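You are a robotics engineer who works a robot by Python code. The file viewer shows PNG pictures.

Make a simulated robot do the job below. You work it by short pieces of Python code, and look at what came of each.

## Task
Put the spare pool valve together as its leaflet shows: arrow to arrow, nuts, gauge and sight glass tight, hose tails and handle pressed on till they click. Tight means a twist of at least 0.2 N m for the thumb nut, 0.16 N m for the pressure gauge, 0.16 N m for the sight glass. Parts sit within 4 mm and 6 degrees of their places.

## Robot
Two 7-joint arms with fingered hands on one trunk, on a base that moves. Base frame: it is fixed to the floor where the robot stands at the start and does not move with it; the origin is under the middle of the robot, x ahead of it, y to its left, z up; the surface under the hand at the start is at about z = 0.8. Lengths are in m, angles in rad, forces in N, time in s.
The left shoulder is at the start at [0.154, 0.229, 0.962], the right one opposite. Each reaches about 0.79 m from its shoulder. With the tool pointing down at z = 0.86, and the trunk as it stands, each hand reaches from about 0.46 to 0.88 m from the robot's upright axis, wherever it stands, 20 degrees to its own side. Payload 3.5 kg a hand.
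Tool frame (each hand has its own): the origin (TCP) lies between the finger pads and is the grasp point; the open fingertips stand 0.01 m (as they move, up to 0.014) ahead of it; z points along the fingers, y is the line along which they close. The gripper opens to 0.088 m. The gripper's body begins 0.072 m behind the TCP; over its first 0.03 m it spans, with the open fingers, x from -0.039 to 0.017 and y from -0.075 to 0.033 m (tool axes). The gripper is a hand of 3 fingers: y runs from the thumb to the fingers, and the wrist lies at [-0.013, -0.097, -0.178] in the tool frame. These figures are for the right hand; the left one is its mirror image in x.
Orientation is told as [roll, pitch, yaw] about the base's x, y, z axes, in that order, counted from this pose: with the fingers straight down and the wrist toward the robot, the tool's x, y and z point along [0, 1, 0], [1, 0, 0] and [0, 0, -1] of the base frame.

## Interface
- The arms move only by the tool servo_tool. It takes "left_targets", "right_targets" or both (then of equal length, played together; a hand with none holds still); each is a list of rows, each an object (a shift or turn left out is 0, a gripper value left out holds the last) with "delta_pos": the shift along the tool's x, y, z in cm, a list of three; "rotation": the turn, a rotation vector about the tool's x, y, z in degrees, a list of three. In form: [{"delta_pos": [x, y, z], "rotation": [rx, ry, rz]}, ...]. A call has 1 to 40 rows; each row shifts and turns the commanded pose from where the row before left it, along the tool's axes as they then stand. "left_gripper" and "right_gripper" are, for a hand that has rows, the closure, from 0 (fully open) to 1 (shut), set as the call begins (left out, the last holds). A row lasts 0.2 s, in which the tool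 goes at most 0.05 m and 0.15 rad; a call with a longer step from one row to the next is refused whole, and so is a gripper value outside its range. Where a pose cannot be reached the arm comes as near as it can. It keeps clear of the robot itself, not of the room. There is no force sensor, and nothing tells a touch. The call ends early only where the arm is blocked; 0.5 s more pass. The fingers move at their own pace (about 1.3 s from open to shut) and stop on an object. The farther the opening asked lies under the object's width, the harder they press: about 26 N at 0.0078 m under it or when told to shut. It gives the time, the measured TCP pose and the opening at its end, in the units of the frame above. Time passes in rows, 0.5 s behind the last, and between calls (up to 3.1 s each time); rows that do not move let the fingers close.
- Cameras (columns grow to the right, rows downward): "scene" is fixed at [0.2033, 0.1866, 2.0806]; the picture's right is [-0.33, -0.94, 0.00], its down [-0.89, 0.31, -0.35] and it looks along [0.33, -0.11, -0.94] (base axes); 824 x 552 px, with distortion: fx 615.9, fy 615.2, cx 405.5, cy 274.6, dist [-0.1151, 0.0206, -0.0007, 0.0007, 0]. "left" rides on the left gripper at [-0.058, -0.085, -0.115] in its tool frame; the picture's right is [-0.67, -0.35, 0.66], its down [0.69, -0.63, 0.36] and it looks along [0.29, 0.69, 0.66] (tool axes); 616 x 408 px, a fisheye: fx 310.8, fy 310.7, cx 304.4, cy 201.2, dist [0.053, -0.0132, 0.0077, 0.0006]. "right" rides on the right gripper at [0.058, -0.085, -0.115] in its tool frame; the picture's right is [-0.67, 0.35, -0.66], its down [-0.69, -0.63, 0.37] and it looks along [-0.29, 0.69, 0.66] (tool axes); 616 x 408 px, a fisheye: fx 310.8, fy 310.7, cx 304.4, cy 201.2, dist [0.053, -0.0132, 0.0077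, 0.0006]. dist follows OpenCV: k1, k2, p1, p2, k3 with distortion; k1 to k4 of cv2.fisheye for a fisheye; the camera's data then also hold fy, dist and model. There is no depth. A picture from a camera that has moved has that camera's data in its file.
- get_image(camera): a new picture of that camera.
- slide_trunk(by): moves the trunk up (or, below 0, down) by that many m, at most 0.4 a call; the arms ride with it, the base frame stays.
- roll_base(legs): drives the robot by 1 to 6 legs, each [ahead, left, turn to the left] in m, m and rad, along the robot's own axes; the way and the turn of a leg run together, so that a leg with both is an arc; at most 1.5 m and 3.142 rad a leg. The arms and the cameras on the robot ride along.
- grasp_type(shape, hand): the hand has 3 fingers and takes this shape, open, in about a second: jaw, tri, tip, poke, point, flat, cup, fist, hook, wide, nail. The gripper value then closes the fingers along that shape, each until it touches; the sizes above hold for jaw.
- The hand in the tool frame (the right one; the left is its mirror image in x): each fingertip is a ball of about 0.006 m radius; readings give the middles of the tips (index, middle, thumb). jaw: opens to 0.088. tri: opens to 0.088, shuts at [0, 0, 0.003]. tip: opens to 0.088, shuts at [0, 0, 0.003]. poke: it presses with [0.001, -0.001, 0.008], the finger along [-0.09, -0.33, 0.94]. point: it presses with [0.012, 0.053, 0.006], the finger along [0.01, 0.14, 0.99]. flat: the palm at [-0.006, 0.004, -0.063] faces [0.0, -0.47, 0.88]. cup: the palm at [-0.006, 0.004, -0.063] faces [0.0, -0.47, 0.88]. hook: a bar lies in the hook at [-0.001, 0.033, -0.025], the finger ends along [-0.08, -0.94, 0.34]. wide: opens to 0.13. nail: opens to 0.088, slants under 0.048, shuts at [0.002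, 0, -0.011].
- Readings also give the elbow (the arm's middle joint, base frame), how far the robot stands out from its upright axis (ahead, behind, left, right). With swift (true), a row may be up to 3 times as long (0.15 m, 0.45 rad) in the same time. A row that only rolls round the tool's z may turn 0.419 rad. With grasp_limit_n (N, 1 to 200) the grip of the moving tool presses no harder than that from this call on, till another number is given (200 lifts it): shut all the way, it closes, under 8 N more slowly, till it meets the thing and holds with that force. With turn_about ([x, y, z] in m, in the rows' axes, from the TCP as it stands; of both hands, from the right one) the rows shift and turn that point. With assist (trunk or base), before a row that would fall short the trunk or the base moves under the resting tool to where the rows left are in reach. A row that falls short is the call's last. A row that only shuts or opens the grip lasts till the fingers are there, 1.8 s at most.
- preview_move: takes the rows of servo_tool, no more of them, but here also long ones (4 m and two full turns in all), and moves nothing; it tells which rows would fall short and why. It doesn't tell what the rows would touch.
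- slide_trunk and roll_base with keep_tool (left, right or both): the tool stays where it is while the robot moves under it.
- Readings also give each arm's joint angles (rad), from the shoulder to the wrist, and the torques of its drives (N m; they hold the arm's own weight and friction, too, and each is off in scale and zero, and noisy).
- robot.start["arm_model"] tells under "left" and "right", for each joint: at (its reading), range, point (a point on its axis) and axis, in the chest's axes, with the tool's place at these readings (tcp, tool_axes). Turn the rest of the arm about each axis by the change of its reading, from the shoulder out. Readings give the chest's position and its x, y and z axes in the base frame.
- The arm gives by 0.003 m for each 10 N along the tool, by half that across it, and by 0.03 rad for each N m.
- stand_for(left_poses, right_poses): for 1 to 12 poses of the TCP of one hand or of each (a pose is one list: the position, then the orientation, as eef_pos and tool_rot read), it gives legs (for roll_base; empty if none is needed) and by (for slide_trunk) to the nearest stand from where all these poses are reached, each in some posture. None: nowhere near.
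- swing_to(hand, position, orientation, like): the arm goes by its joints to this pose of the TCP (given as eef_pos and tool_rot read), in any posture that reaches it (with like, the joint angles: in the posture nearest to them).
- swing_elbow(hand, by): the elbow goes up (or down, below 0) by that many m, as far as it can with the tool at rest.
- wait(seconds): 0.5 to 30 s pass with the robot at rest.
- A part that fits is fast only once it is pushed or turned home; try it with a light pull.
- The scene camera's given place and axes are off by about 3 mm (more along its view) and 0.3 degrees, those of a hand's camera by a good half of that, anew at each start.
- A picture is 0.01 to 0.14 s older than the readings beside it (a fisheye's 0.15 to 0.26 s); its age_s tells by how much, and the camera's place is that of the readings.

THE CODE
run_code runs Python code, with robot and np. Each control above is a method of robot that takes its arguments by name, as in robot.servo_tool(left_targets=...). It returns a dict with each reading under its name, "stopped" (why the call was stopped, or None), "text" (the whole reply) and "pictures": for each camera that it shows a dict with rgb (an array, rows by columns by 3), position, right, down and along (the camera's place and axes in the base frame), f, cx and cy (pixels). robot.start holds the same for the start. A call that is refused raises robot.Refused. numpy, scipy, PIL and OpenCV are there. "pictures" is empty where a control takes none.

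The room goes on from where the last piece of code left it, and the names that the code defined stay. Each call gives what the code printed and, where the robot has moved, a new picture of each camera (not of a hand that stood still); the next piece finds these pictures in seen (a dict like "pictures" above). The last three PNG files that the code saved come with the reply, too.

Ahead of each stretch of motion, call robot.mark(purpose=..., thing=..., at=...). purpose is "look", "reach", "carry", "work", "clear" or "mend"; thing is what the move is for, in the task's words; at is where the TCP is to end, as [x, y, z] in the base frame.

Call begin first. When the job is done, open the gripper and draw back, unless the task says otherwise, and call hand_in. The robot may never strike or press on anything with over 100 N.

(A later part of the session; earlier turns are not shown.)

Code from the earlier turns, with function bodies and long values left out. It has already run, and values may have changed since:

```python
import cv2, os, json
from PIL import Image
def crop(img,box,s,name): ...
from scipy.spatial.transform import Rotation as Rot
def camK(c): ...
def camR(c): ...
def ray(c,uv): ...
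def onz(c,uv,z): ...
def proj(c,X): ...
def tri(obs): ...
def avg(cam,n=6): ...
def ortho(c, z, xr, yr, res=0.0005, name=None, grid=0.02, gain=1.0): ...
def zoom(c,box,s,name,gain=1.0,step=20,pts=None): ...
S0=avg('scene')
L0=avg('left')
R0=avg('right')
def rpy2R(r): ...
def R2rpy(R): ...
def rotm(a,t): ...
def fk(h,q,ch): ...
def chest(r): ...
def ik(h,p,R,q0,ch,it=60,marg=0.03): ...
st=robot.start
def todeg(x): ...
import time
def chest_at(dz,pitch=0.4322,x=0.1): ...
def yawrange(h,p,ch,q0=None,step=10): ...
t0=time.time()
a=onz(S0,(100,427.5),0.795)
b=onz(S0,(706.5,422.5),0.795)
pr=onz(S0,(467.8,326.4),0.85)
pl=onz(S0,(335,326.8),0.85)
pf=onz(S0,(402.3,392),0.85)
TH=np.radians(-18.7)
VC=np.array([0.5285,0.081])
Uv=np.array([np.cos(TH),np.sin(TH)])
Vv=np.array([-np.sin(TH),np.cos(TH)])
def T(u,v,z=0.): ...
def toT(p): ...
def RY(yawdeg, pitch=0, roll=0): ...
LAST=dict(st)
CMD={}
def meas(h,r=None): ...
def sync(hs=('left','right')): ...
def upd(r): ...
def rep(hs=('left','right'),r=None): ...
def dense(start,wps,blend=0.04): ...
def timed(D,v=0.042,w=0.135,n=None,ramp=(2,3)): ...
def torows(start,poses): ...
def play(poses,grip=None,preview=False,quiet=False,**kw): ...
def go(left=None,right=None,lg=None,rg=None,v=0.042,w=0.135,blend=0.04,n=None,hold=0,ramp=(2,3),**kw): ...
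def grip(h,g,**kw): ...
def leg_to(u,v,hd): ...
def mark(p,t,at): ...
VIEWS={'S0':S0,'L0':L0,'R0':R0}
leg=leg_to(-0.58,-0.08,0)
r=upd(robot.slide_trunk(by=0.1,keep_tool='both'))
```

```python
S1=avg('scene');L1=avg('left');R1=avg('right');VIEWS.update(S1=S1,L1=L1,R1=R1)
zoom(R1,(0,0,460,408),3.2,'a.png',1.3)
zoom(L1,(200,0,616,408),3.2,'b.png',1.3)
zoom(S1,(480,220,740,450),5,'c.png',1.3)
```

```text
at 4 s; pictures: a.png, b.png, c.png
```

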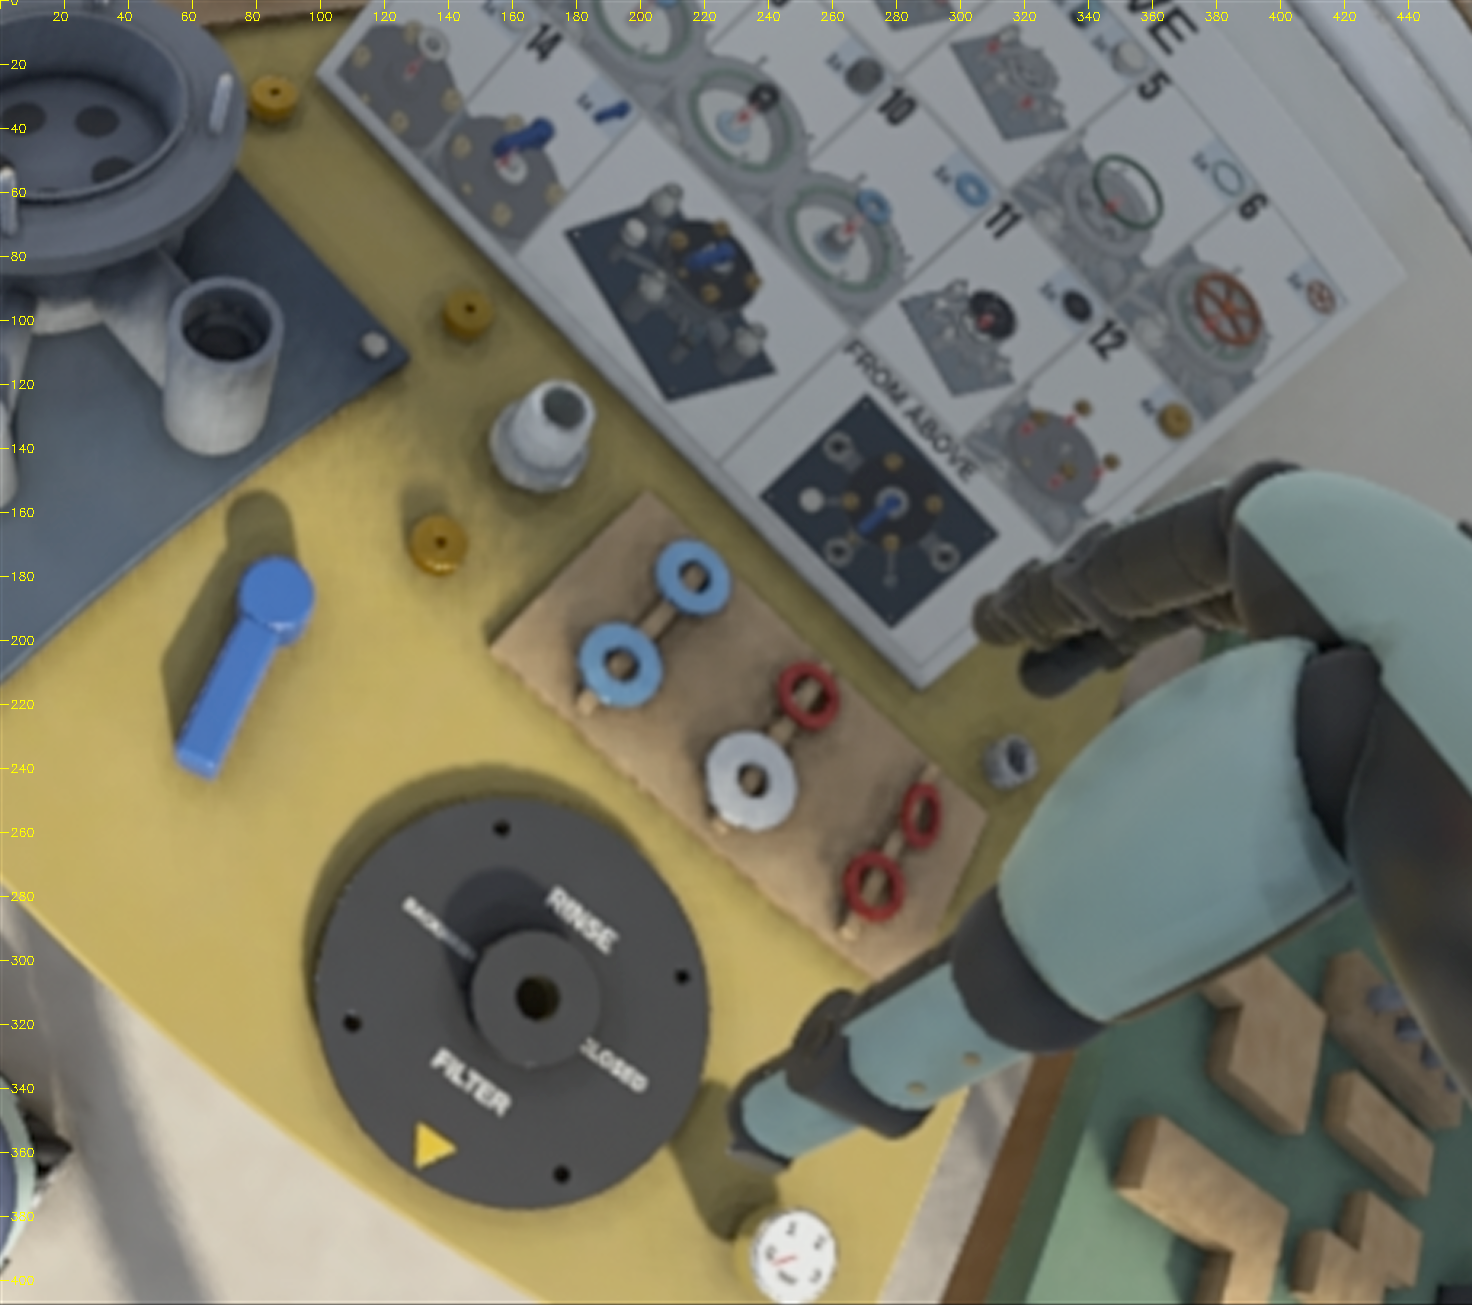

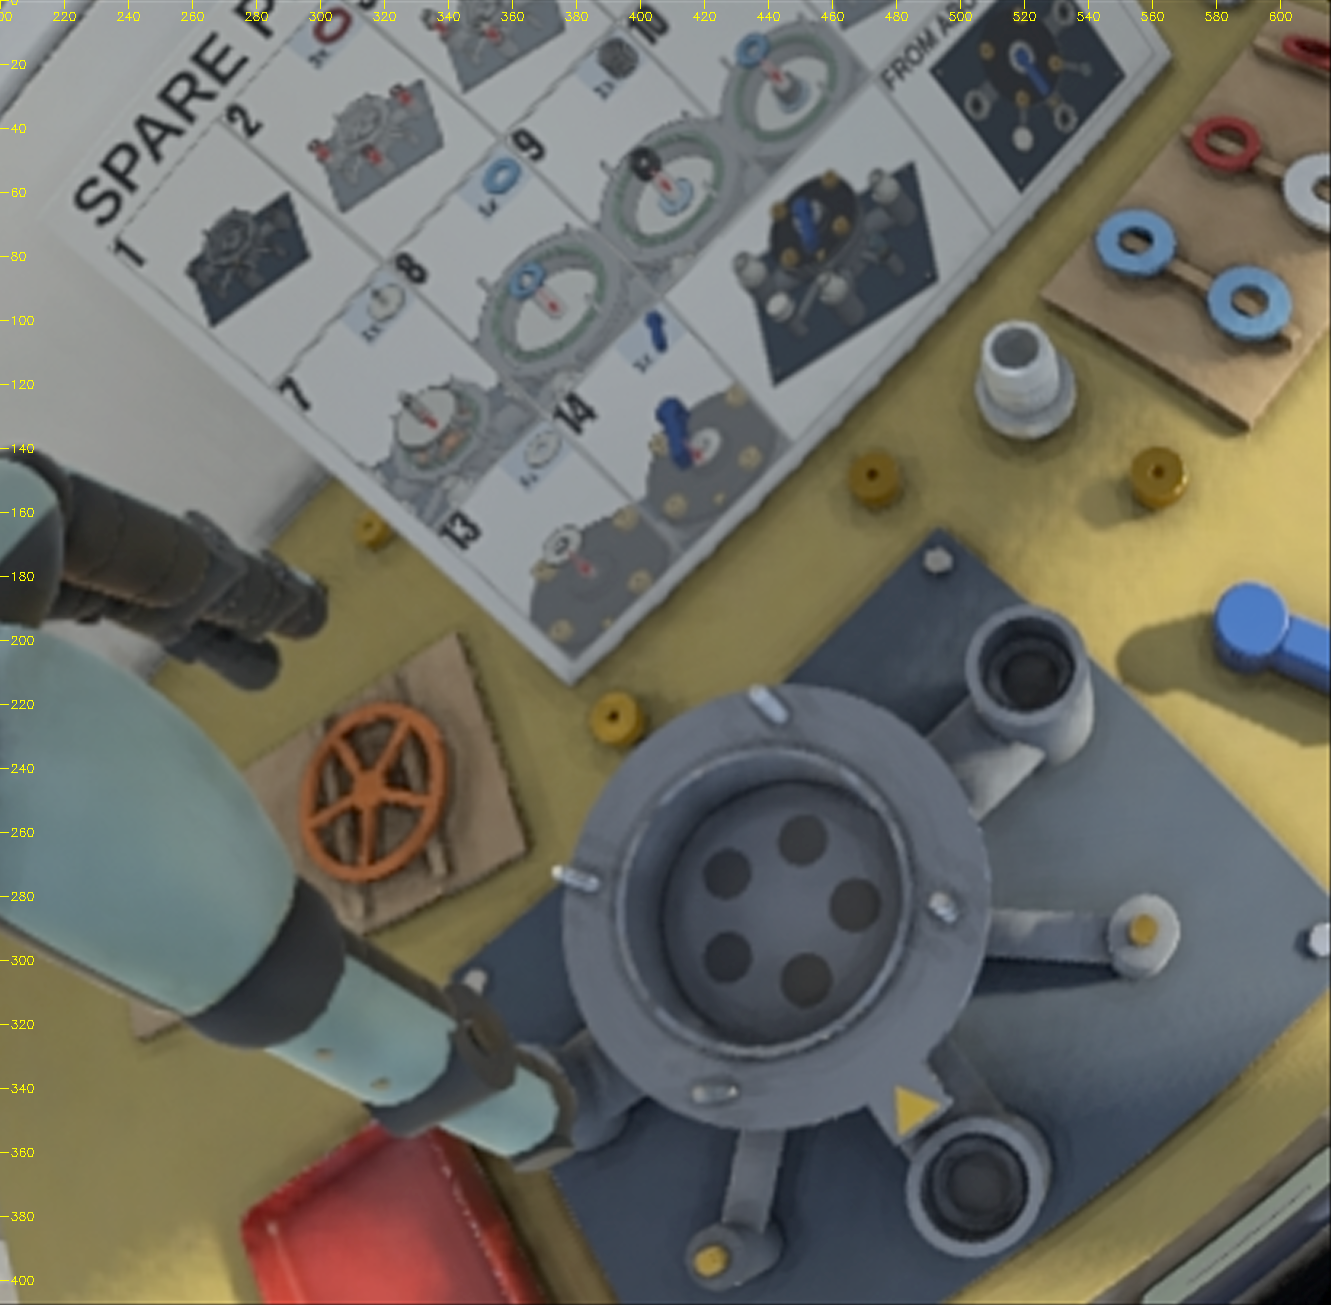

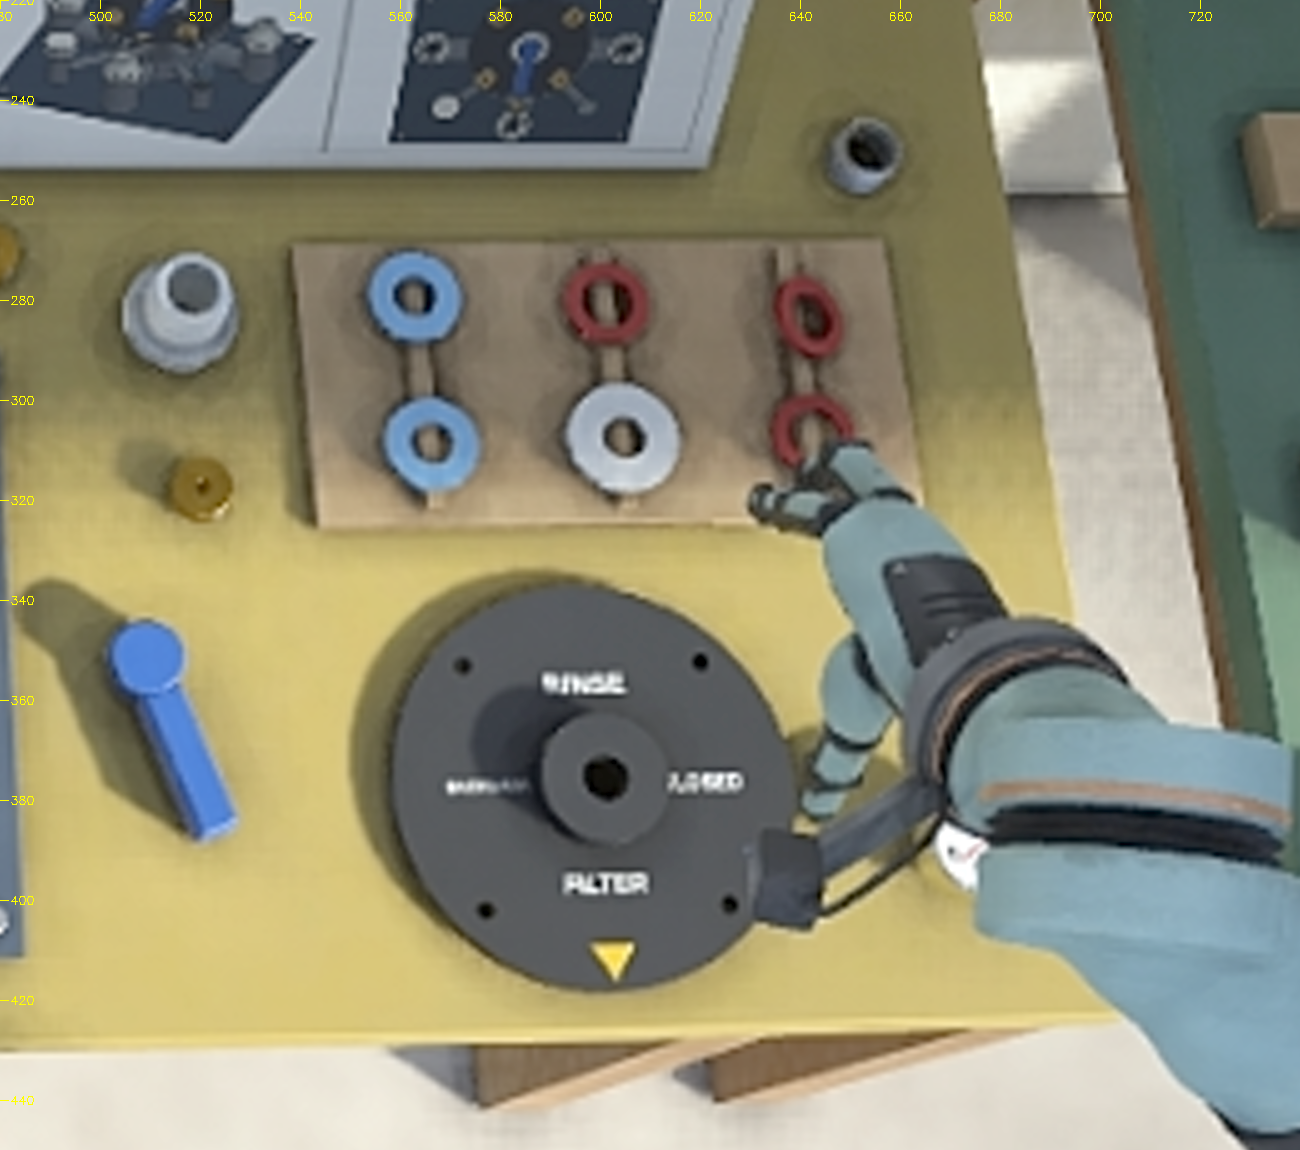

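```python
from scipy.optimize import least_squares
from scipy import ndimage as ndi
def blob(c,uv,r,mode='dark'):
    # sub-pixel centroid of a blob of radius ~r px
    s=4;u,v=uv;R=r*1.7+1.5
    for it in range(3):
        g=np.arange(-R,R+1e-6,1/s);X,Y=np.meshgrid(u+g,v+g)
        im=cv2.remap(c['rgb'],X.astype('f'),Y.astype('f'),cv2.INTER_CUBIC,borderMode=cv2.BORDER_REPLICATE).astype(float)
        d=np.hypot(X-u,Y-v)
        if mode=='dark':f=-im.sum(2)
        elif mode=='bright':f=im.sum(2)
        elif mode=='yellow':f=im[...,0]+im[...,1]-2*im[...,2]
        elif mode=='blue':f=im[...,2]-im[...,0]
        elif mode=='red':f=(im[...,0]-im[...,1])/(im.sum(2)+30)
        bg=np.median(f[(d>R*0.8)&(d<R)]);fg=np.percentile(f[d<max(r,1)],80)
        m=((f-bg)>0.5*(fg-bg))&(d<R)
        lab,n=ndi.label(m)
        if n==0:return np.array(uv)
        k=1+np.argmax(ndi.sum(np.exp(-(d/r)**2),lab,range(1,n+1)));m=ndi.binary_fill_holes(lab==k)
        u,v=X[m].mean(),Y[m].mean()
    return np.array([u,v])
OB={}  # feature -> {view: uv}
def add(f,view,uv,r=None,mode='dark'):
    p=blob(VIEWS[view],uv,r,mode) if r else np.array(uv,float)
    if np.linalg.norm(p-uv)>2.0: print('big shift',f,view,uv,p)
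    OB.setdefault(f,{})[view]=p
D_={
'nutA':[('L0',432.3,226.6,2),('R0',75.7,56,1.6),('L1',391.6,223.7,1.7),('R1',85.7,28.7,1.4)],
'nutB':[('S1',478,270.2,1.1),('L0',541.7,174.6,1.7),('R0',111,146.3,1.8),('L1',472.3,148,1.7),('R1',146.8,96.6,1.5)],
'nutC':[('S1',520.4,317.5,1.1),('R0',66.5,230.3,2),('L1',562,147,1.7),('R1',137.6,169.4,1.7)],
'nutD':[('S1',374.8,171.8,1.1),('L1',315.6,164.4,1.2)],
'lidFL':[('S1',572.6,353.1,1.7),('R0',54,340,2.7),('R1',156.7,258.8,2.5)],
'lidFR':[('S1',620.2,352.4,1.7),('R1',213.3,305,2.5)],
'lidNL':[('S1',577.2,402,1.7),('R1',110,319.6,2.5)],
'lidNR':[('S1',626,400.8,1.7),('R1',175.6,367,2.5)],
'lidhole':[('S1',601.2,375.7,4.3),('R1',168,311.8,6.6)],
'h0':[('L0',465,340,8.5),('L1',451.9,306.3,8)],
'h1':[('L0',488.6,322.8,8.5),('L1',467.2,283,8),('S0',413.4,337,5)],
'h2':[('L0',480,295.5,8.5),('L1',451,262.6,8),('R1',30,38,5.5)],
'h3':[('L0',452.8,297,8.3),('L1',427.3,273,7.7)],
'h4':[('L0',443.8,323,8.3),('L1',427.3,299.4,7.7)],
}
for f,l in D_.items():
    for vw,u,v,r in l:add(f,vw,(u,v),r)
for f,l in {'arrow':[('S1',402,372.2,4),('L0',482,397,7),('L1',485.3,347.3,7)],'lidarrow':[('S1',602.7,411.3,4),('R1',134.5,358,6)]}.items():
    for vw,u,v,r in l:add(f,vw,(u,v),r,'yellow')
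for f,l in {'blue1':[('S1',563.2,279.5,9),('R0',158.5,267,15),('R1',216.8,180.5,11.5),('L1',555,76,11)],'blue2':[('S1',566.4,308.8,9),('R0',117,293.7,16),('R1',194.2,207.7,13),('L1',590.5,94.7,12)]}.items():
    for vw,u,v,r in l:add(f,vw,(u,v),r,'blue')
for f,l in {'boltFR':[('S1',473,295.6,2.5),('L0',553,213.4,5),('R0',71.7,152,4.6),('L1',493,175,4.3),('R1',117,107.8,4)],'boltFL':[('S1',329.8,296.2,2.7),('L0',364.7,296,4.4)]}.items():
    for vw,u,v,r in l:add(f,vw,(u,v),r,'bright')
for f,l in {'leafBL':[('L0',422.5,209.5),('R0',95,54),('L1',378.3,214),('R1',98.7,23.3)],'leafBR':[('S1',622,253.3),('R1',288,215),('L1',566,17.5)],
 'tail1':[('S1',518.4,278),('L0',603.5,152),('R0',120.7,193.5),('L1',517.2,108.8),('R1',176,127.7)],
 'portR':[('S1',467.8,326.4),('L0',570.7,269.3),('L1',519.3,207.6),('R1',71.2,100.3)],
 'portF':[('S1',402.3,392),('L1',504.2,371)],
 'spider':[('S1',333,237.7),('L0',349,221.5),('L1',316,246.5)],
 'sgstud':[('S1',452.2,375.6),('L0',571.8,369),('L1',557,290.6)]}.items():
    for vw,u,v in l:add(f,vw,(u,v))
CAL={'S':np.zeros(6),'L':np.zeros(6),'R':np.zeros(6)}
def corr(c,e):
    c=dict(c);R=camR(c);c['position']=np.array(c['position'])+R@e[:3];R=R@Rot.from_rotvec(e[3:]).as_matrix()
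    c['right'],c['down'],c['along']=R.T;return c
def cam(n): return corr(corr(VIEWS[n],CAL[n[0]]),VE.get(n,np.zeros(6)))
VE={};PT={}
def bundle(show=True):
    fs=[f for f in OB if len(OB[f])>=2];vs=sorted({v for f in fs for v in OB[f] if v[0]!='S'})
    X0=np.array([PT[f] if f in PT else tri([(VIEWS[v],p) for v,p in OB[f].items()])[0] for f in fs])
    allv=sorted({v for f in fs for v in OB[f]})
    idx={v:[i for i,f in enumerate(fs) if v in OB[f]] for v in allv}
    uv={v:np.array([OB[fs[i]][v] for i in idx[v]]) for v in allv}
    def unpack(x): return dict(zip('SLR',x[:18].reshape(3,6))),dict(zip(vs,x[18:18+6*len(vs)].reshape(-1,6))),x[18+6*len(vs):].reshape(-1,3)
    def res(x,raw=False):
        C,E,X=unpack(x);o=[];rw={}
        for v in allv:
            c=corr(VIEWS[v],C[v[0]]); c=corr(c,E[v]) if v in E else c
            d=proj(c,X[idx[v]]).reshape(-1,2)-uv[v];rw[v]=d;d=d/0.3
            o.append((d*(1+(d**2).sum(1,keepdims=True)/6)**-0.25).ravel())
        if raw:return rw
        o.append(C['S']/np.r_[.003,.003,.005,[.005]*3])
        for k in 'LR':o.append(C[k]/np.r_[.0017,.0017,.0025,[.003]*3])
        for v in vs:o.append(E[v]/np.r_[[.0004]*3,[.0015]*3])
        return np.concatenate(o)
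    x0=np.r_[np.concatenate([CAL[k] for k in 'SLR']),np.concatenate([VE.get(v,np.zeros(6)) for v in vs]),X0.ravel()]
    s=least_squares(res,x0,x_scale=1e-3,max_nfev=30);C,E,X=unpack(s.x);CAL.update(C);VE.update(E);PT.update(dict(zip(fs,X)))
    rw=res(s.x,True)
    for k in 'SLR':print(k,(CAL[k][:3]*1e3).round(1),np.degrees(CAL[k][3:]).round(2))
    for v in vs:print(v,(VE[v][:3]*1e3).round(1),np.degrees(VE[v][3:]).round(2),'rms',np.sqrt((rw[v]**2).mean()).round(2))
    if show:
        for i,f in enumerate(fs):print(f.ljust(9),X[i],toT(X[i])[:2],{v:round(float(np.linalg.norm(rw[v][idx[v].index(i)])),1) for v in OB[f]})
bundle()
```

```text
big shift h0 L1 (451.9, 306.3) [452.3529 311.6238]
big shift h1 L1 (467.2, 283) [471.7065 283.0375]
S [ 2.3 -1.7  1.7] [0.07 0.1  0.19]
L [1.2 0.8 1.1] [-0.06  0.18  0.06]
R [ 1.  -0.5 -1.9] [ 0.09  0.1  -0.11]
L0 [-0.3 -0.1  0. ] [ 0.06 -0.07 -0.01] rms 1.12
L1 [ 0.4  0.1 -0. ] [-0.07  0.12  0.03] rms 0.68
R0 [ 0.3  0.1 -0.1] [ 0.02  0.03 -0.02] rms 0.15
R1 [-0.2 -0.1  0.1] [-0.   -0.01 -0.01] rms 0.16
nutA      [0.6693 0.043  0.8145] [0.1455 0.0092] {'L0': 0.2, 'R0': 0.0, 'L1': 0.2, 'R1': 0.0}
nutB      [ 0.6055 -0.1259  0.8148] [ 0.1393 -0.1713] {'S1': 0.3, 'L0': 0.2, 'R0': 0.1, 'L1': 0.2, 'R1': 0.2}
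nutC      [ 0.4739 -0.1733  0.8152] [ 0.0298 -0.2584] {'S1': 0.1, 'R0': 0.1, 'L1': 0.1, 'R1': 0.1}
nutD      [0.9162 0.0105 0.8153] [0.3899 0.0575] {'S1': 0.0, 'L1': 0.0}
lidFL     [ 0.3648 -0.2482  0.8099] [-0.0495 -0.3643] {'S1': 0.1, 'R0': 0.2, 'R1': 0.1}
lidFR     [ 0.3315 -0.347   0.8085] [-0.0494 -0.4685] {'S1': 0.1, 'R1': 0.1}
lidNL     [ 0.2664 -0.215   0.8094] [-0.1534 -0.3644] {'S1': 0.1, 'R1': 0.1}
lidNR     [ 0.2332 -0.3128  0.8104] [-0.1535 -0.4677] {'S1': 0.0, 'R1': 0.0}
lidhole   [ 0.2986 -0.2803  0.8255] [-0.1019 -0.4159] {'S1': 0.0, 'R1': 0.0}
h0        [0.5054 0.1047 0.8151] [-0.0295  0.0151] {'L0': 0.4, 'L1': 0.4}
h1        [0.4996 0.0613 0.8504] [-0.021  -0.0279] {'L0': 0.4, 'L1': 4.0, 'S0': 0.2}
h2        [0.5202 0.051  0.8918] [ 0.0017 -0.0311] {'L0': 5.9, 'L1': 0.6, 'R1': 0.2}
h3        [0.5547 0.0784 0.8533] [0.0257 0.0059] {'L0': 0.0, 'L1': 0.0}
h4        [0.5344 0.1073 0.852 ] [-0.0029  0.0268] {'L0': 0.1, 'L1': 0.1}
arrow     [0.4329 0.1101 0.8836] [-0.0999 -0.0031] {'S1': 0.3, 'L0': 0.1, 'L1': 0.0}
lidarrow  [ 0.2305 -0.2574  0.8103] [-0.1738 -0.4161] {'S1': 0.1, 'R1': 0.1}
blue1     [ 0.5213 -0.2934  0.8202] [ 0.1132 -0.3569] {'S1': 0.2, 'R0': 0.0, 'R1': 0.2, 'L1': 0.1}
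blue2     [ 0.4575 -0.2728  0.8202] [ 0.0462 -0.3578] {'S1': 0.1, 'R0': 0.1, 'R1': 0.1, 'L1': 0.1}
boltFR    [ 0.5557 -0.0958  0.8122] [ 0.0824 -0.1587] {'S1': 0.4, 'L0': 0.5, 'R0': 0.1, 'L1': 0.5, 'R1': 0.1}
boltFL    [0.6562 0.1986 0.8113] [0.0833 0.1523] {'S1': 0.1, 'L0': 0.1}
leafBL    [0.71   0.0384 0.8036] [0.1856 0.0178] {'L0': 0.3, 'R0': 0.3, 'L1': 0.3, 'R1': 0.5}
leafBR    [ 0.538  -0.4518  0.8072] [ 0.1798 -0.5016] {'S1': 0.7, 'R1': 0.4, 'L1': 0.3}
tail1     [ 0.5493 -0.1936  0.8498] [ 0.1078 -0.2535] {'S1': 0.3, 'L0': 0.8, 'R0': 0.5, 'L1': 0.5, 'R1': 0.2}
portR     [ 0.4817 -0.0488  0.8714] [-0.0027 -0.1379] {'S1': 0.8, 'L0': 0.5, 'L1': 0.8, 'R1': 0.6}
portF     [0.3997 0.122  0.866 ] [-0.1351 -0.0025] {'S1': 0.4, 'L1': 0.2}
spider    [0.786  0.1513 0.816 ] [0.2213 0.1491] {'S1': 0.4, 'L0': 0.9, 'L1': 0.2}
sgstud    [0.3977 0.0167 0.8633] [-0.1033 -0.1028] {'S1': 0.1, 'L0': 0.2, 'L1': 0.2}
at 4 s; pictures: none, as the robot has not moved
```

```python
for f in['h0','h1','h2']:OB.pop(f);PT.pop(f,None)
def circ(c,r,n=(0,0,1),N=72,a0=0,a1=360):
    n=np.array(n,float);n/=np.linalg.norm(n);e1=np.cross([0,1,0],n);e1/=np.linalg.norm(e1);e2=np.cross(n,e1)
    t=np.radians(np.linspace(a0,a1,N,endpoint=False));return np.array(c)+r*(np.outer(np.cos(t),e1)+np.outer(np.sin(t),e2))
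def feat(im,mode):
    im=im.astype(float)
    if mode=='red':return (im[...,0]-im[...,1])/(im.sum(-1)+30)
    if mode=='blue':return (im[...,2]-im[...,0])/(im.sum(-1)+30)
    if mode=='green':return (im[...,1]-im[...,0])/(im.sum(-1)+30)
    if mode=='yellow':return (im[...,0]-im[...,2])/(im.sum(-1)+30)
    if mode=='grey':return -(im[...,0]-im[...,2])/(im.sum(-1)+30)
def ringfit(cams,c0,ro,ri,h,mode='red',tilt=(0,0),free=(1,1,1,1,1,0,0,0),name=None,masks=None):
    Ds=[]
    for j,c in enumerate(cams):
        uv=proj(c,np.vstack([circ(np.array(c0)+[0,0,dz],ro*1.25) for dz in(-0.008,0.008)]))
        x0,y0=np.maximum(np.floor(uv.min(0)).astype(int)-2,0);x1,y1=np.minimum(np.ceil(uv.max(0)).astype(int)+2,[c['rgb'].shape[1],c['rgb'].shape[0]])
        X,Y=np.meshgrid(np.arange(x0,x1),np.arange(y0,y1));f=feat(c['rgb'][y0:y1,x0:x1],mode)
        lo,hi=np.percentile(f,35),np.percentile(f,88);f=np.clip((f-lo)/(hi-lo),0,1)
        wt=np.ones_like(f) if not masks or masks[j] is None else masks[j][y0:y1,x0:x1]
        px=np.linalg.norm(np.array(c0)-c['position'])/c['f']
        Ds.append((np.array(c['position']),ray(c,np.c_[X.ravel(),Y.ravel()]),f,px,wt,(x0,y0,x1,y1)))
    x0=np.r_[c0,tilt[0]*.02,tilt[1]*.02,ro,ri,h];fr=np.array(free,bool)
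    def model(x,D):
        n=np.array([x[3]/.02,x[4]/.02,1]);n/=np.linalg.norm(n);p,d,f,px=D[:4];best=None
        for s in np.linspace(-.5,.5,5):
            cc=x[:3]+s*x[7]*n;t=((cc-p)@n)/(d@n);r=np.linalg.norm(p+d*t[:,None]-cc,axis=1)
            m=np.minimum(x[5]-r,r-x[6]);best=m if best is None else np.maximum(best,m)
        return (1/(1+np.exp(-np.clip(best/(0.5*px),-30,30)))).reshape(f.shape)
    def res(y):
        x=x0.copy();x[fr]=y;return np.concatenate([((model(x,D)-D[2])*D[4]).ravel() for D in Ds])
    s=least_squares(res,x0[fr],x_scale=1e-3,loss='soft_l1',f_scale=0.3,diff_step=None);x=x0.copy();x[fr]=s.x
    n=np.array([x[3]/.02,x[4]/.02,1]);n/=np.linalg.norm(n)
    print('c',x[:3],'T',toT(x[:3])[:2],'tilt u,v',np.degrees(np.arcsin([n[:2]@Uv,n[:2]@Vv])).round(1),'ro,ri,h',(x[5:]*1e3).round(1),'rms',np.sqrt((s.fun**2).mean()).round(3))
    if name:
        ims=[]
        for c,D in zip(cams,Ds):
            b=D[5];sc=400/(b[3]-b[1]);M=np.array([[sc,0,-b[0]*sc],[0,sc,-b[1]*sc]]);im=cv2.warpAffine(c['rgb'],M,(int((b[2]-b[0])*sc),400),flags=cv2.INTER_CUBIC)
            for rr in x[5:7]:
                for sg in(-.5,.5):
                    for p in proj(c,circ(x[:3]+sg*x[7]*n,rr,n,40)):cv2.circle(im,(int((p[0]-b[0])*sc),int((p[1]-b[1])*sc)),1,(0,255,0) if sg>0 else (255,255,0),-1)
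            ims.append(im)
        Image.fromarray(np.hstack(ims)).save(name)
    return x[:3],n,x[5:]
def edgepts(c,C,r,n=(0,0,1),srch=2.0,N=72,sign=0,a0=0,a1=360):
    P=circ(C,r,n,N,a0,a1);uv=proj(c,P);uv2=proj(c,circ(C,r*1.02,n,N,a0,a1));tg=proj(c,circ(C,r,n,N,a0+1,a1+1))-uv
    nr=np.c_[-tg[:,1],tg[:,0]];nr/=np.linalg.norm(nr,axis=1,keepdims=True);nr*=np.sign(((uv2-uv)*nr).sum(1))[:,None]
    s=np.arange(-srch-0.5,srch+0.51,0.1);G=uv[:,None]+s[None,:,None]*nr[:,None]
    im=cv2.remap(c['rgb'].astype('f'),G[...,0].astype('f'),G[...,1].astype('f'),cv2.INTER_CUBIC)
    d=im[:,10:]-im[:,:-10];g=np.linalg.norm(d,axis=2) if sign==0 else sign*d.sum(2)/1.7
    k=g.argmax(1);w=g.max(1);H,W=c['rgb'].shape[:2]
    ok=(k>0)&(k<g.shape[1]-1)&(w>6)&(uv[:,0]>3)&(uv[:,0]<W-4)&(uv[:,1]>3)&(uv[:,1]<H-4)
    return (uv+s[5:-5][k][:,None]*nr)[ok]
def circfit(cams,C,rs,free=(1,1,1,1),srch=2.0,signs=None,name=None,arcs=None,pr=True):
    x=np.r_[C,rs];fr=np.array(list(free[:3])+[free[3]]*len(rs),bool);signs=signs or [0]*len(rs)
    for it in range(4):
        E=[]
        for j,c in enumerate(cams):
            for i in range(len(rs)):
                a=arcs[j] if arcs and arcs[j] else (0,360)
                e=edgepts(c,x[:3],x[3+i],srch=srch if it<2 else min(srch,1.3),sign=signs[i],a0=a[0],a1=a[1])
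                if len(e):E.append((c,i,e,ray(c,e),np.linalg.norm(x[:3]-c['position'])/c['f']))
        def res(y):
            z=x.copy();z[fr]=y;o=[]
            for c,i,e,d,px in E:
                p=np.array(c['position']);q=p+d*((z[2]-p[2])/d[:,2:3]);o.append((np.linalg.norm(q[:,:2]-z[:2],axis=1)-z[3+i])/px)
            return np.concatenate(o)
        s=least_squares(res,x[fr],x_scale=1e-3,loss='cauchy',f_scale=0.3);x[fr]=s.x
    if pr:print('c',x[:3],'T',toT(x[:3])[:2],'r',(x[3:]*1e3).round(1),'med',np.median(np.abs(s.fun)).round(2),len(s.fun))
    if name: overlay(cams,[circ(x[:3],r,N=48) for r in x[3:]],name)
    return x
def overlay(cams,curves,name,H=450,pad=0.35,gain=1.3):
    ims=[]
    for c in cams:
        uv=proj(c,np.vstack(curves));m=(uv.max(0)+uv.min(0))/2;hw=(uv.max(0)-uv.min(0)).max()*(0.5+pad)+2;sc=H/(2*hw);b=m-hw
        im=cv2.warpAffine(c['rgb'],np.array([[sc,0,-b[0]*sc],[0,sc,-b[1]*sc]]),(H,H),flags=cv2.INTER_CUBIC)
        im=np.clip(255*(im/255.)**(1/gain),0,255).astype(np.uint8)
        for k,cu in enumerate(curves):
            for p in proj(c,cu).reshape(-1,2):cv2.circle(im,(int(round((p[0]-b[0])*sc)),int(round((p[1]-b[1])*sc))),1,[(0,255,0),(255,0,255),(255,255,0),(0,255,255)][k%4],-1)
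        ims.append(im)
    if len(ims)>3:
        if len(ims)%2:ims.append(np.zeros_like(ims[0]))
        k=len(ims)//2;out=np.vstack([np.hstack(ims[:k]),np.hstack(ims[k:])])
    else:out=np.hstack(ims)
    Image.fromarray(out).save(name)
bundle(False)
c=lambda *a:[cam(n) for n in a]
r1=ringfit(c('S1','R0','R1','L1'),onz(cam('S1'),(601.3,280.8),0.818),0.018,0.0105,0.004,free=(1,1,1,1,1,1,1,1),name='a.png')
r2=ringfit(c('S1','R0','R1'),onz(cam('S1'),(641.8,283.5),0.815),*r1[2],tilt=(-0.15,-0.45),name='b.png')
r3=ringfit(c('S0','R0','R1'),onz(cam('S0'),(642.5,307),0.818),*r1[2])
pR=circfit(c('S1','L0','L1','R1','R0'),PT['portR'],[0.0245,0.019],signs=[0,1],name='c.png')
pF=circfit(c('S1','L1'),PT['portF'],[0.0245,0.019],signs=[0,1])
```

```text
S [ 2.8 -1.6  2.5] [0.08 0.09 0.21]
L [1.7 0.8 1.1] [-0.03  0.16  0.05]
R [ 1.3 -0.7 -2.3] [ 0.08  0.08 -0.1 ]
L0 [-0.3 -0.1  0.1] [ 0.05 -0.07 -0.01] rms 0.3
L1 [ 0.4  0.2 -0.1] [-0.06  0.11  0.02] rms 0.19
R0 [ 0.3  0.1 -0.1] [ 0.02  0.02 -0.02] rms 0.14
R1 [-0.2 -0.1  0.1] [-0. -0. -0.] rms 0.16
c [ 0.4902 -0.3731  0.8207] T [ 0.1093 -0.4424] tilt u,v [-4.4  1.6] ro,ri,h [18.8  9.3  1.6] rms 0.073
c [ 0.4542 -0.4563  0.8197] T [ 0.1019 -0.5328] tilt u,v [ -1.9 -21.4] ro,ri,h [18.8  9.3  1.6] rms 0.144
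c [ 0.404  -0.4335  0.8209] T [ 0.0471 -0.5272] tilt u,v [-4.7  1. ] ro,ri,h [18.8  9.3  1.6] rms 0.13
c [ 0.4812 -0.0492  0.8717] T [-0.003  -0.1385] r [24.1 19.1] med 0.17 629
c [0.3998 0.121  0.8704] T [-0.1348 -0.0034] r [24.1 19.2] med 0.16 280
at 4 s; pictures: a.png, b.png, c.png
```

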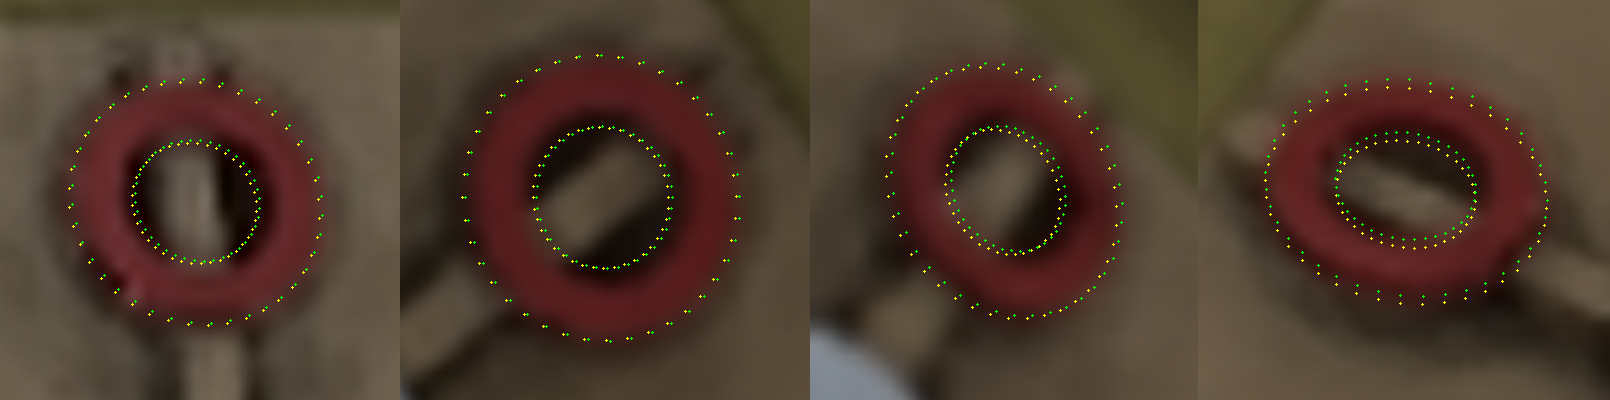

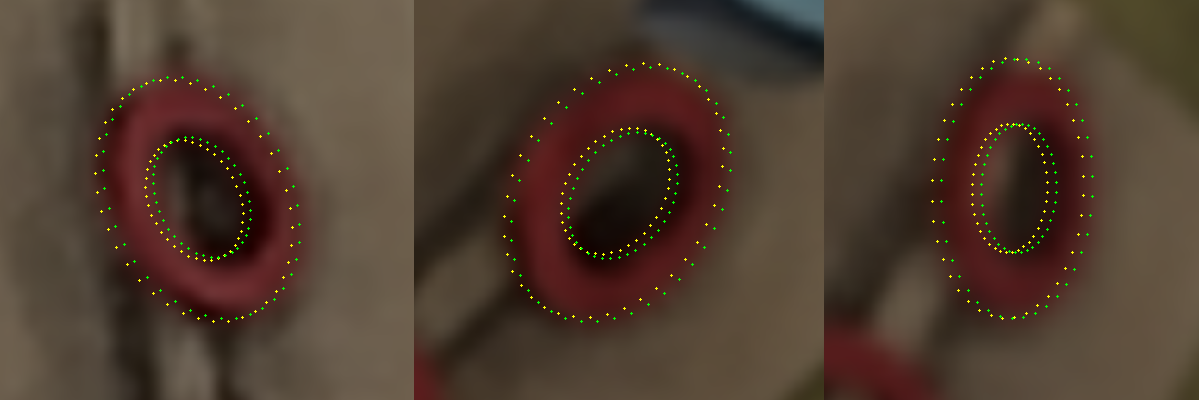

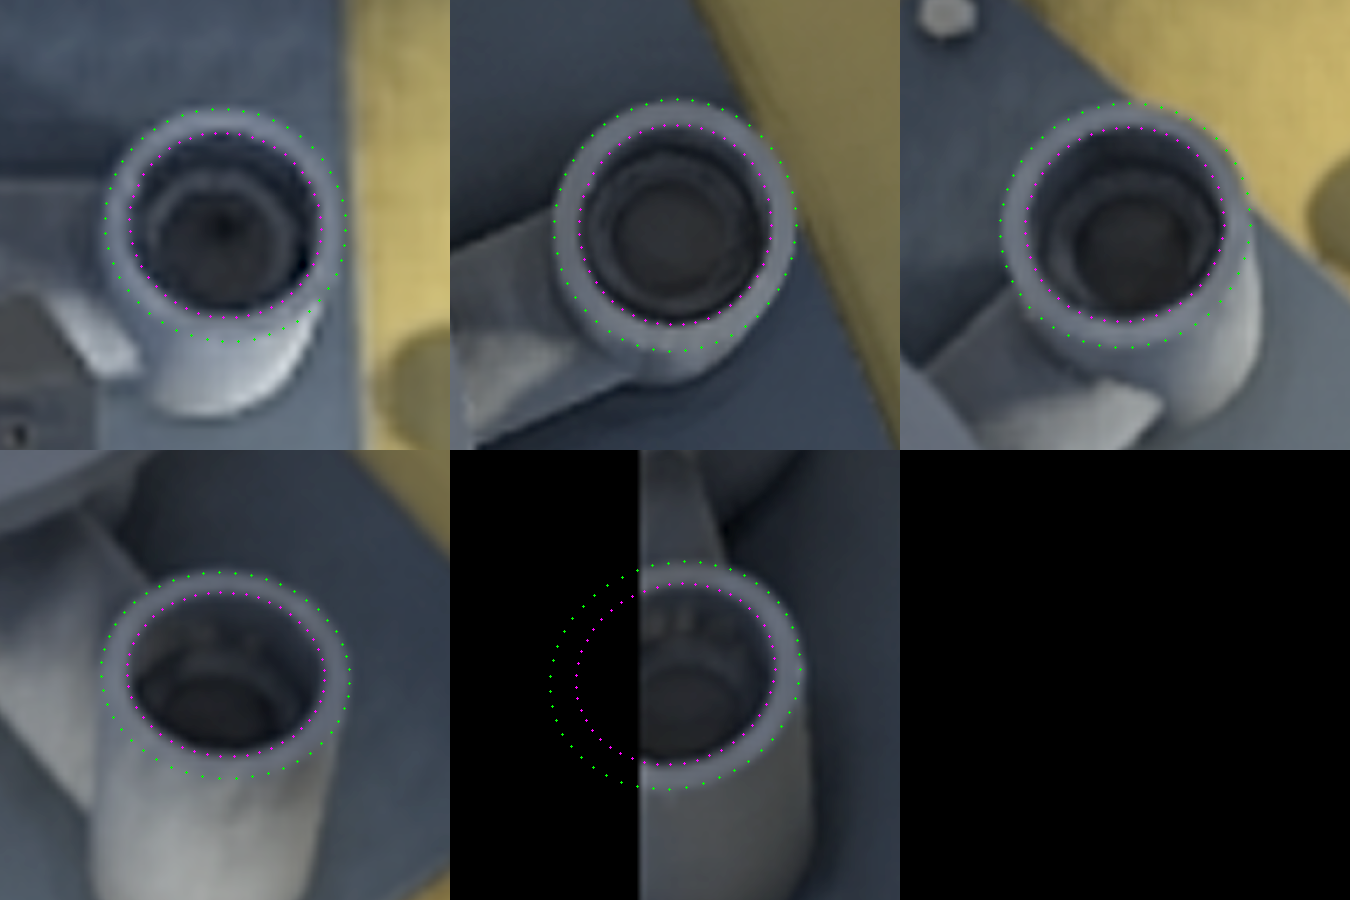

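```python
def reach(h,wps,v=0.042):
    poses=timed(dense(CMD[h],wps,0.001),0.2,0.6)
    r=robot.preview_move(**{h+'_targets':torows(CMD[h],poses)});print(r['text'].split('\n')[0])
def ikpath(h,wps,show=True):
    q=np.array(LAST[h+'_joint angles']);ch=chest(LAST)
    for w in wps:pass
    cur=CMD[h]
    for w in wps:
        for p,R in timed(dense(cur,[w]),0.05,0.15): q,e=ik(h,p,R,q,ch,30)
        cur=(p,R);pts=fk(h,q,ch)[2]
        if show:print(toT(p).round(3),'e %.4f'%e,q.round(2),'elb',toT(pts[3]).round(2))
for y in(-60,-75,-90):
    print(y);reach('right',[(T(0.109,-0.442,0.9),RY(y)),(T(0.109,-0.442,0.82),None)])
    reach('right',[(T(0.102,-0.533,0.9),RY(y)),(T(0.102,-0.533,0.82),None)])
for y in(0,30,45,60):
    print('L port',y);reach('right',[(T(0,0.132,0.95),RY(y)),(T(0,0.132,0.878),None)])
reach('right',[(T(-0.135,0,0.95),RY(60)),(T(-0.135,0,0.878),None)])
reach('right',[(T(0,-0.138,0.95),RY(0)),(T(0,-0.138,0.878),None)])
print('spring');reach('right',[(T(0.178,-0.575,0.9),RY(-20)),(T(0.178,-0.575,0.815),None)])
reach('left',[(T(-0.03,0.36,0.99),RY(-60))])
```

```text
-60
every row is in reach
every row is in reach
-75
every row is in reach
every row is in reach
-90
every row is in reach
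every row is in reach
L port 0
right hand would fall short: row 4, 5, 6 (row 4: the arm would meet the other arm; short by 0.107 m and 0.0 rad; no clear posture reaches the last pose from here; it does with the base 0.1 m ahead and 0.0 to the left; it does with the tool turned by [0.244, -0.087, 0.0] rad about the base axes; with assist the robot looks for a place from which the rows are in reach)
L port 30
right hand would fall short: row 4, 5, 6 (row 4: the arm would meet the other arm; short by 0.081 m and 0.07 rad; another posture of the arm reaches the last pose; with assist the robot looks for a place from which the rows are in reach)
L port 45
right hand would fall short: row 4, 5, 6 (row 4: the arm would meet the other arm; short by 0.074 m and 0.105 rad; another posture of the arm reaches the last pose; with assist the robot looks for a place from which the rows are in reach)
L port 60
right hand would fall short: row 4, 5, 6 (row 4: the arm would meet the other arm; short by 0.052 m and 0.105 rad; another posture of the arm reaches the last pose; with assist the robot looks for a place from which the rows are in reach)
every row is in reach
every row is in reach
spring
right hand would fall short: row 4, 5 (row 4: the arm is stretched; short by 0.025 m and 0.017 rad; the last pose is in reach with the trunk moved by -0.05 m; with assist the robot looks for a place from which the rows are in reach)
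every row is in reach
at 4 s; pictures: scene
```

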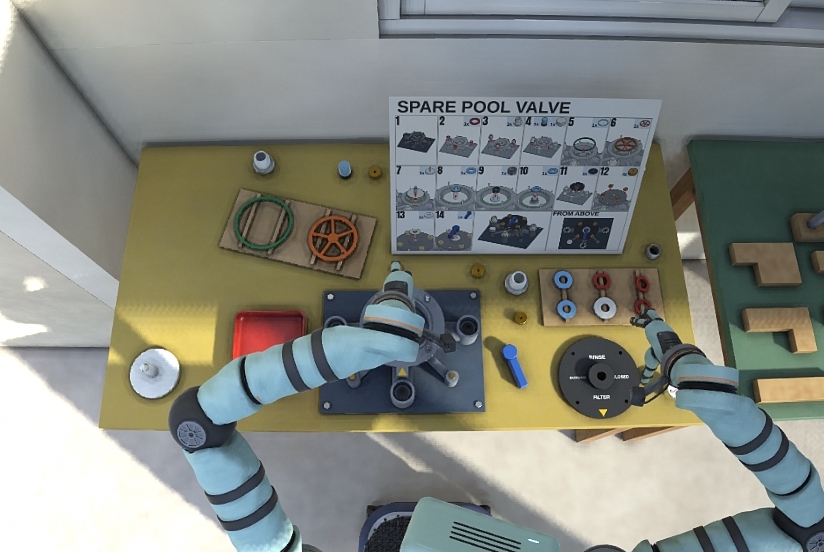

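```python
mark('reach','red sealing ring',T(0.1093,-0.4424,0.86))
r=go(right=[(T(0.1093,-0.4424,0.91),RY(-65)),(T(0.1093,-0.4424,0.86),None)],left=[(T(-0.03,0.36,0.99),RY(-60))],rg=0.4)
print(r['right_fingertips'])
```

```text
t 8.0 stopped None
left p [0.6108 0.4336 0.9906] T [-0.0351  0.3604] rpyT [  0.1  -0.2 -59.9] dev mm [-4.7  2.   0.6] deg [-0.16 -0.09  0.09] w 0.0878
   q [ 1.257  1.627 -0.805  1.309  2.723 -1.662 -0.494] elb [0.3253, 0.6108, 1.1184] tau [8.64, 8.22, 5.25, -1.95, 0.24, 0.34, 0.26]
right p [ 0.49   -0.3713  0.8631] T [ 0.1085 -0.4408] rpyT [  0.1  -0.2 -64.8] dev mm [-0.2  1.8  3.1] deg [-0.16 -0.13  0.16] w 0.0548
   q [ 1.518  0.942 -1.154  1.114  1.485 -1.913  2.238] elb [0.1726, -0.2917, 1.0542] tau [16.37, 5.49, 8.06, 0.08, -0.46, -0.12, -0.07]
[[0.0051, 0.0319, 0.0044], [-0.0088, 0.0326, 0.0032], [0.0007, -0.0332, 0.0034]]
at 8 s; pictures: scene, right, left
```

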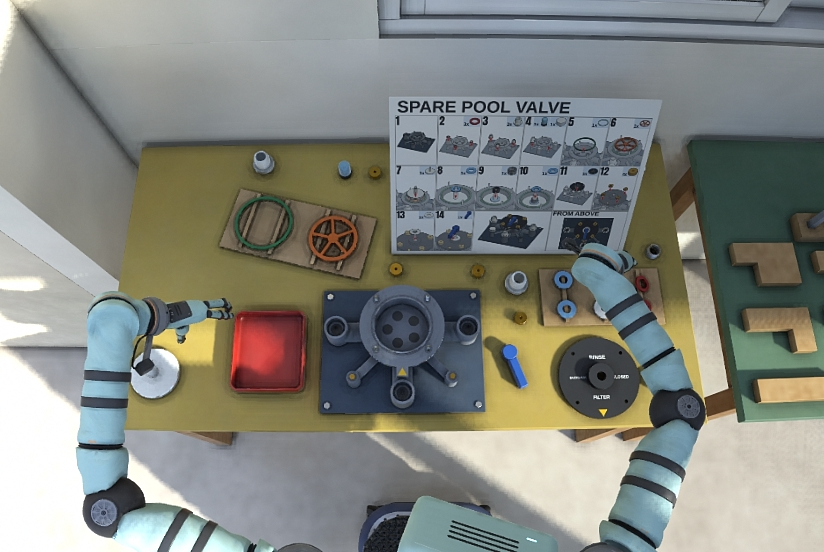

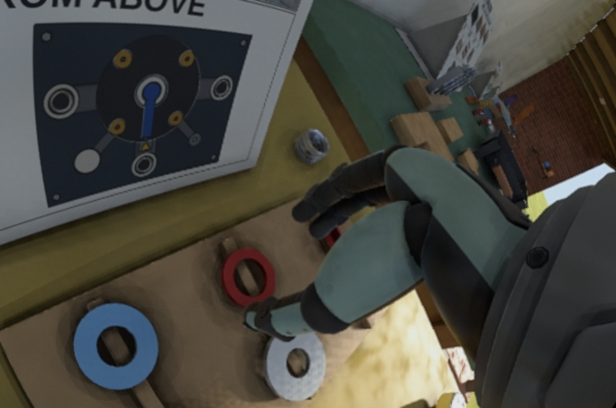

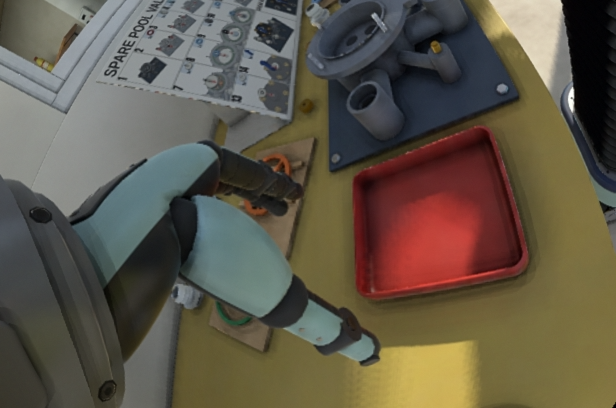

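```python
g=robot.get_image(camera='right');print({k:v for k,v in g.items() if k!='pictures'})
def snap(tag,cams='SLR',n=4):
    for k in cams: VIEWS[k+tag]=avg({'S':'scene','L':'left','R':'right'}[k],n)
snap('2')
def tool_from_cam(cm,h):
    c0=robot.start['pictures'][h];p0,R0_=meas(h,st)
    Rtc=R0_.T@camR(c0);ptc=R0_.T@(c0['position']-p0)
    R=camR(cm)@Rtc.T;return cm['position']-R@ptc,R
for h,k in(('left','L2'),('right','R2')):
    p,R=tool_from_cam(VIEWS[k],h);print(h,p,(p-CMD[h][0])*1e3,np.degrees(Rot.from_matrix(R@CMD[h][1].T).as_rotvec()))
zoom(VIEWS['L2'],(150,40,400,240),5,'a.png',1.4)
zoom(VIEWS['R2'],(0,0,400,408),3.2,'b.png',1.4)
r1=ringfit(c('R2'),r1[0],0.018,0.010,0.004,free=(1,1,0,1,1,1,1,1),name='c.png')
```

```text
{'stopped': None, 'text': 'taken', 'taken': ''}
left [0.6112 0.4337 0.9894] [-4.2912  2.0795 -0.5867] [-0.283  -0.2461 -0.0418]
right [ 0.488  -0.3726  0.8619] [-2.2278  0.4993  1.9389] [-0.0341 -0.0533  0.0178]
c [ 0.4862 -0.3736  0.8207] T [ 0.1057 -0.4442] tilt u,v [1.5 1.6] ro,ri,h [17.6 11.5  5.1] rms 0.102
at 8 s; pictures: a.png, b.png, c.png
```

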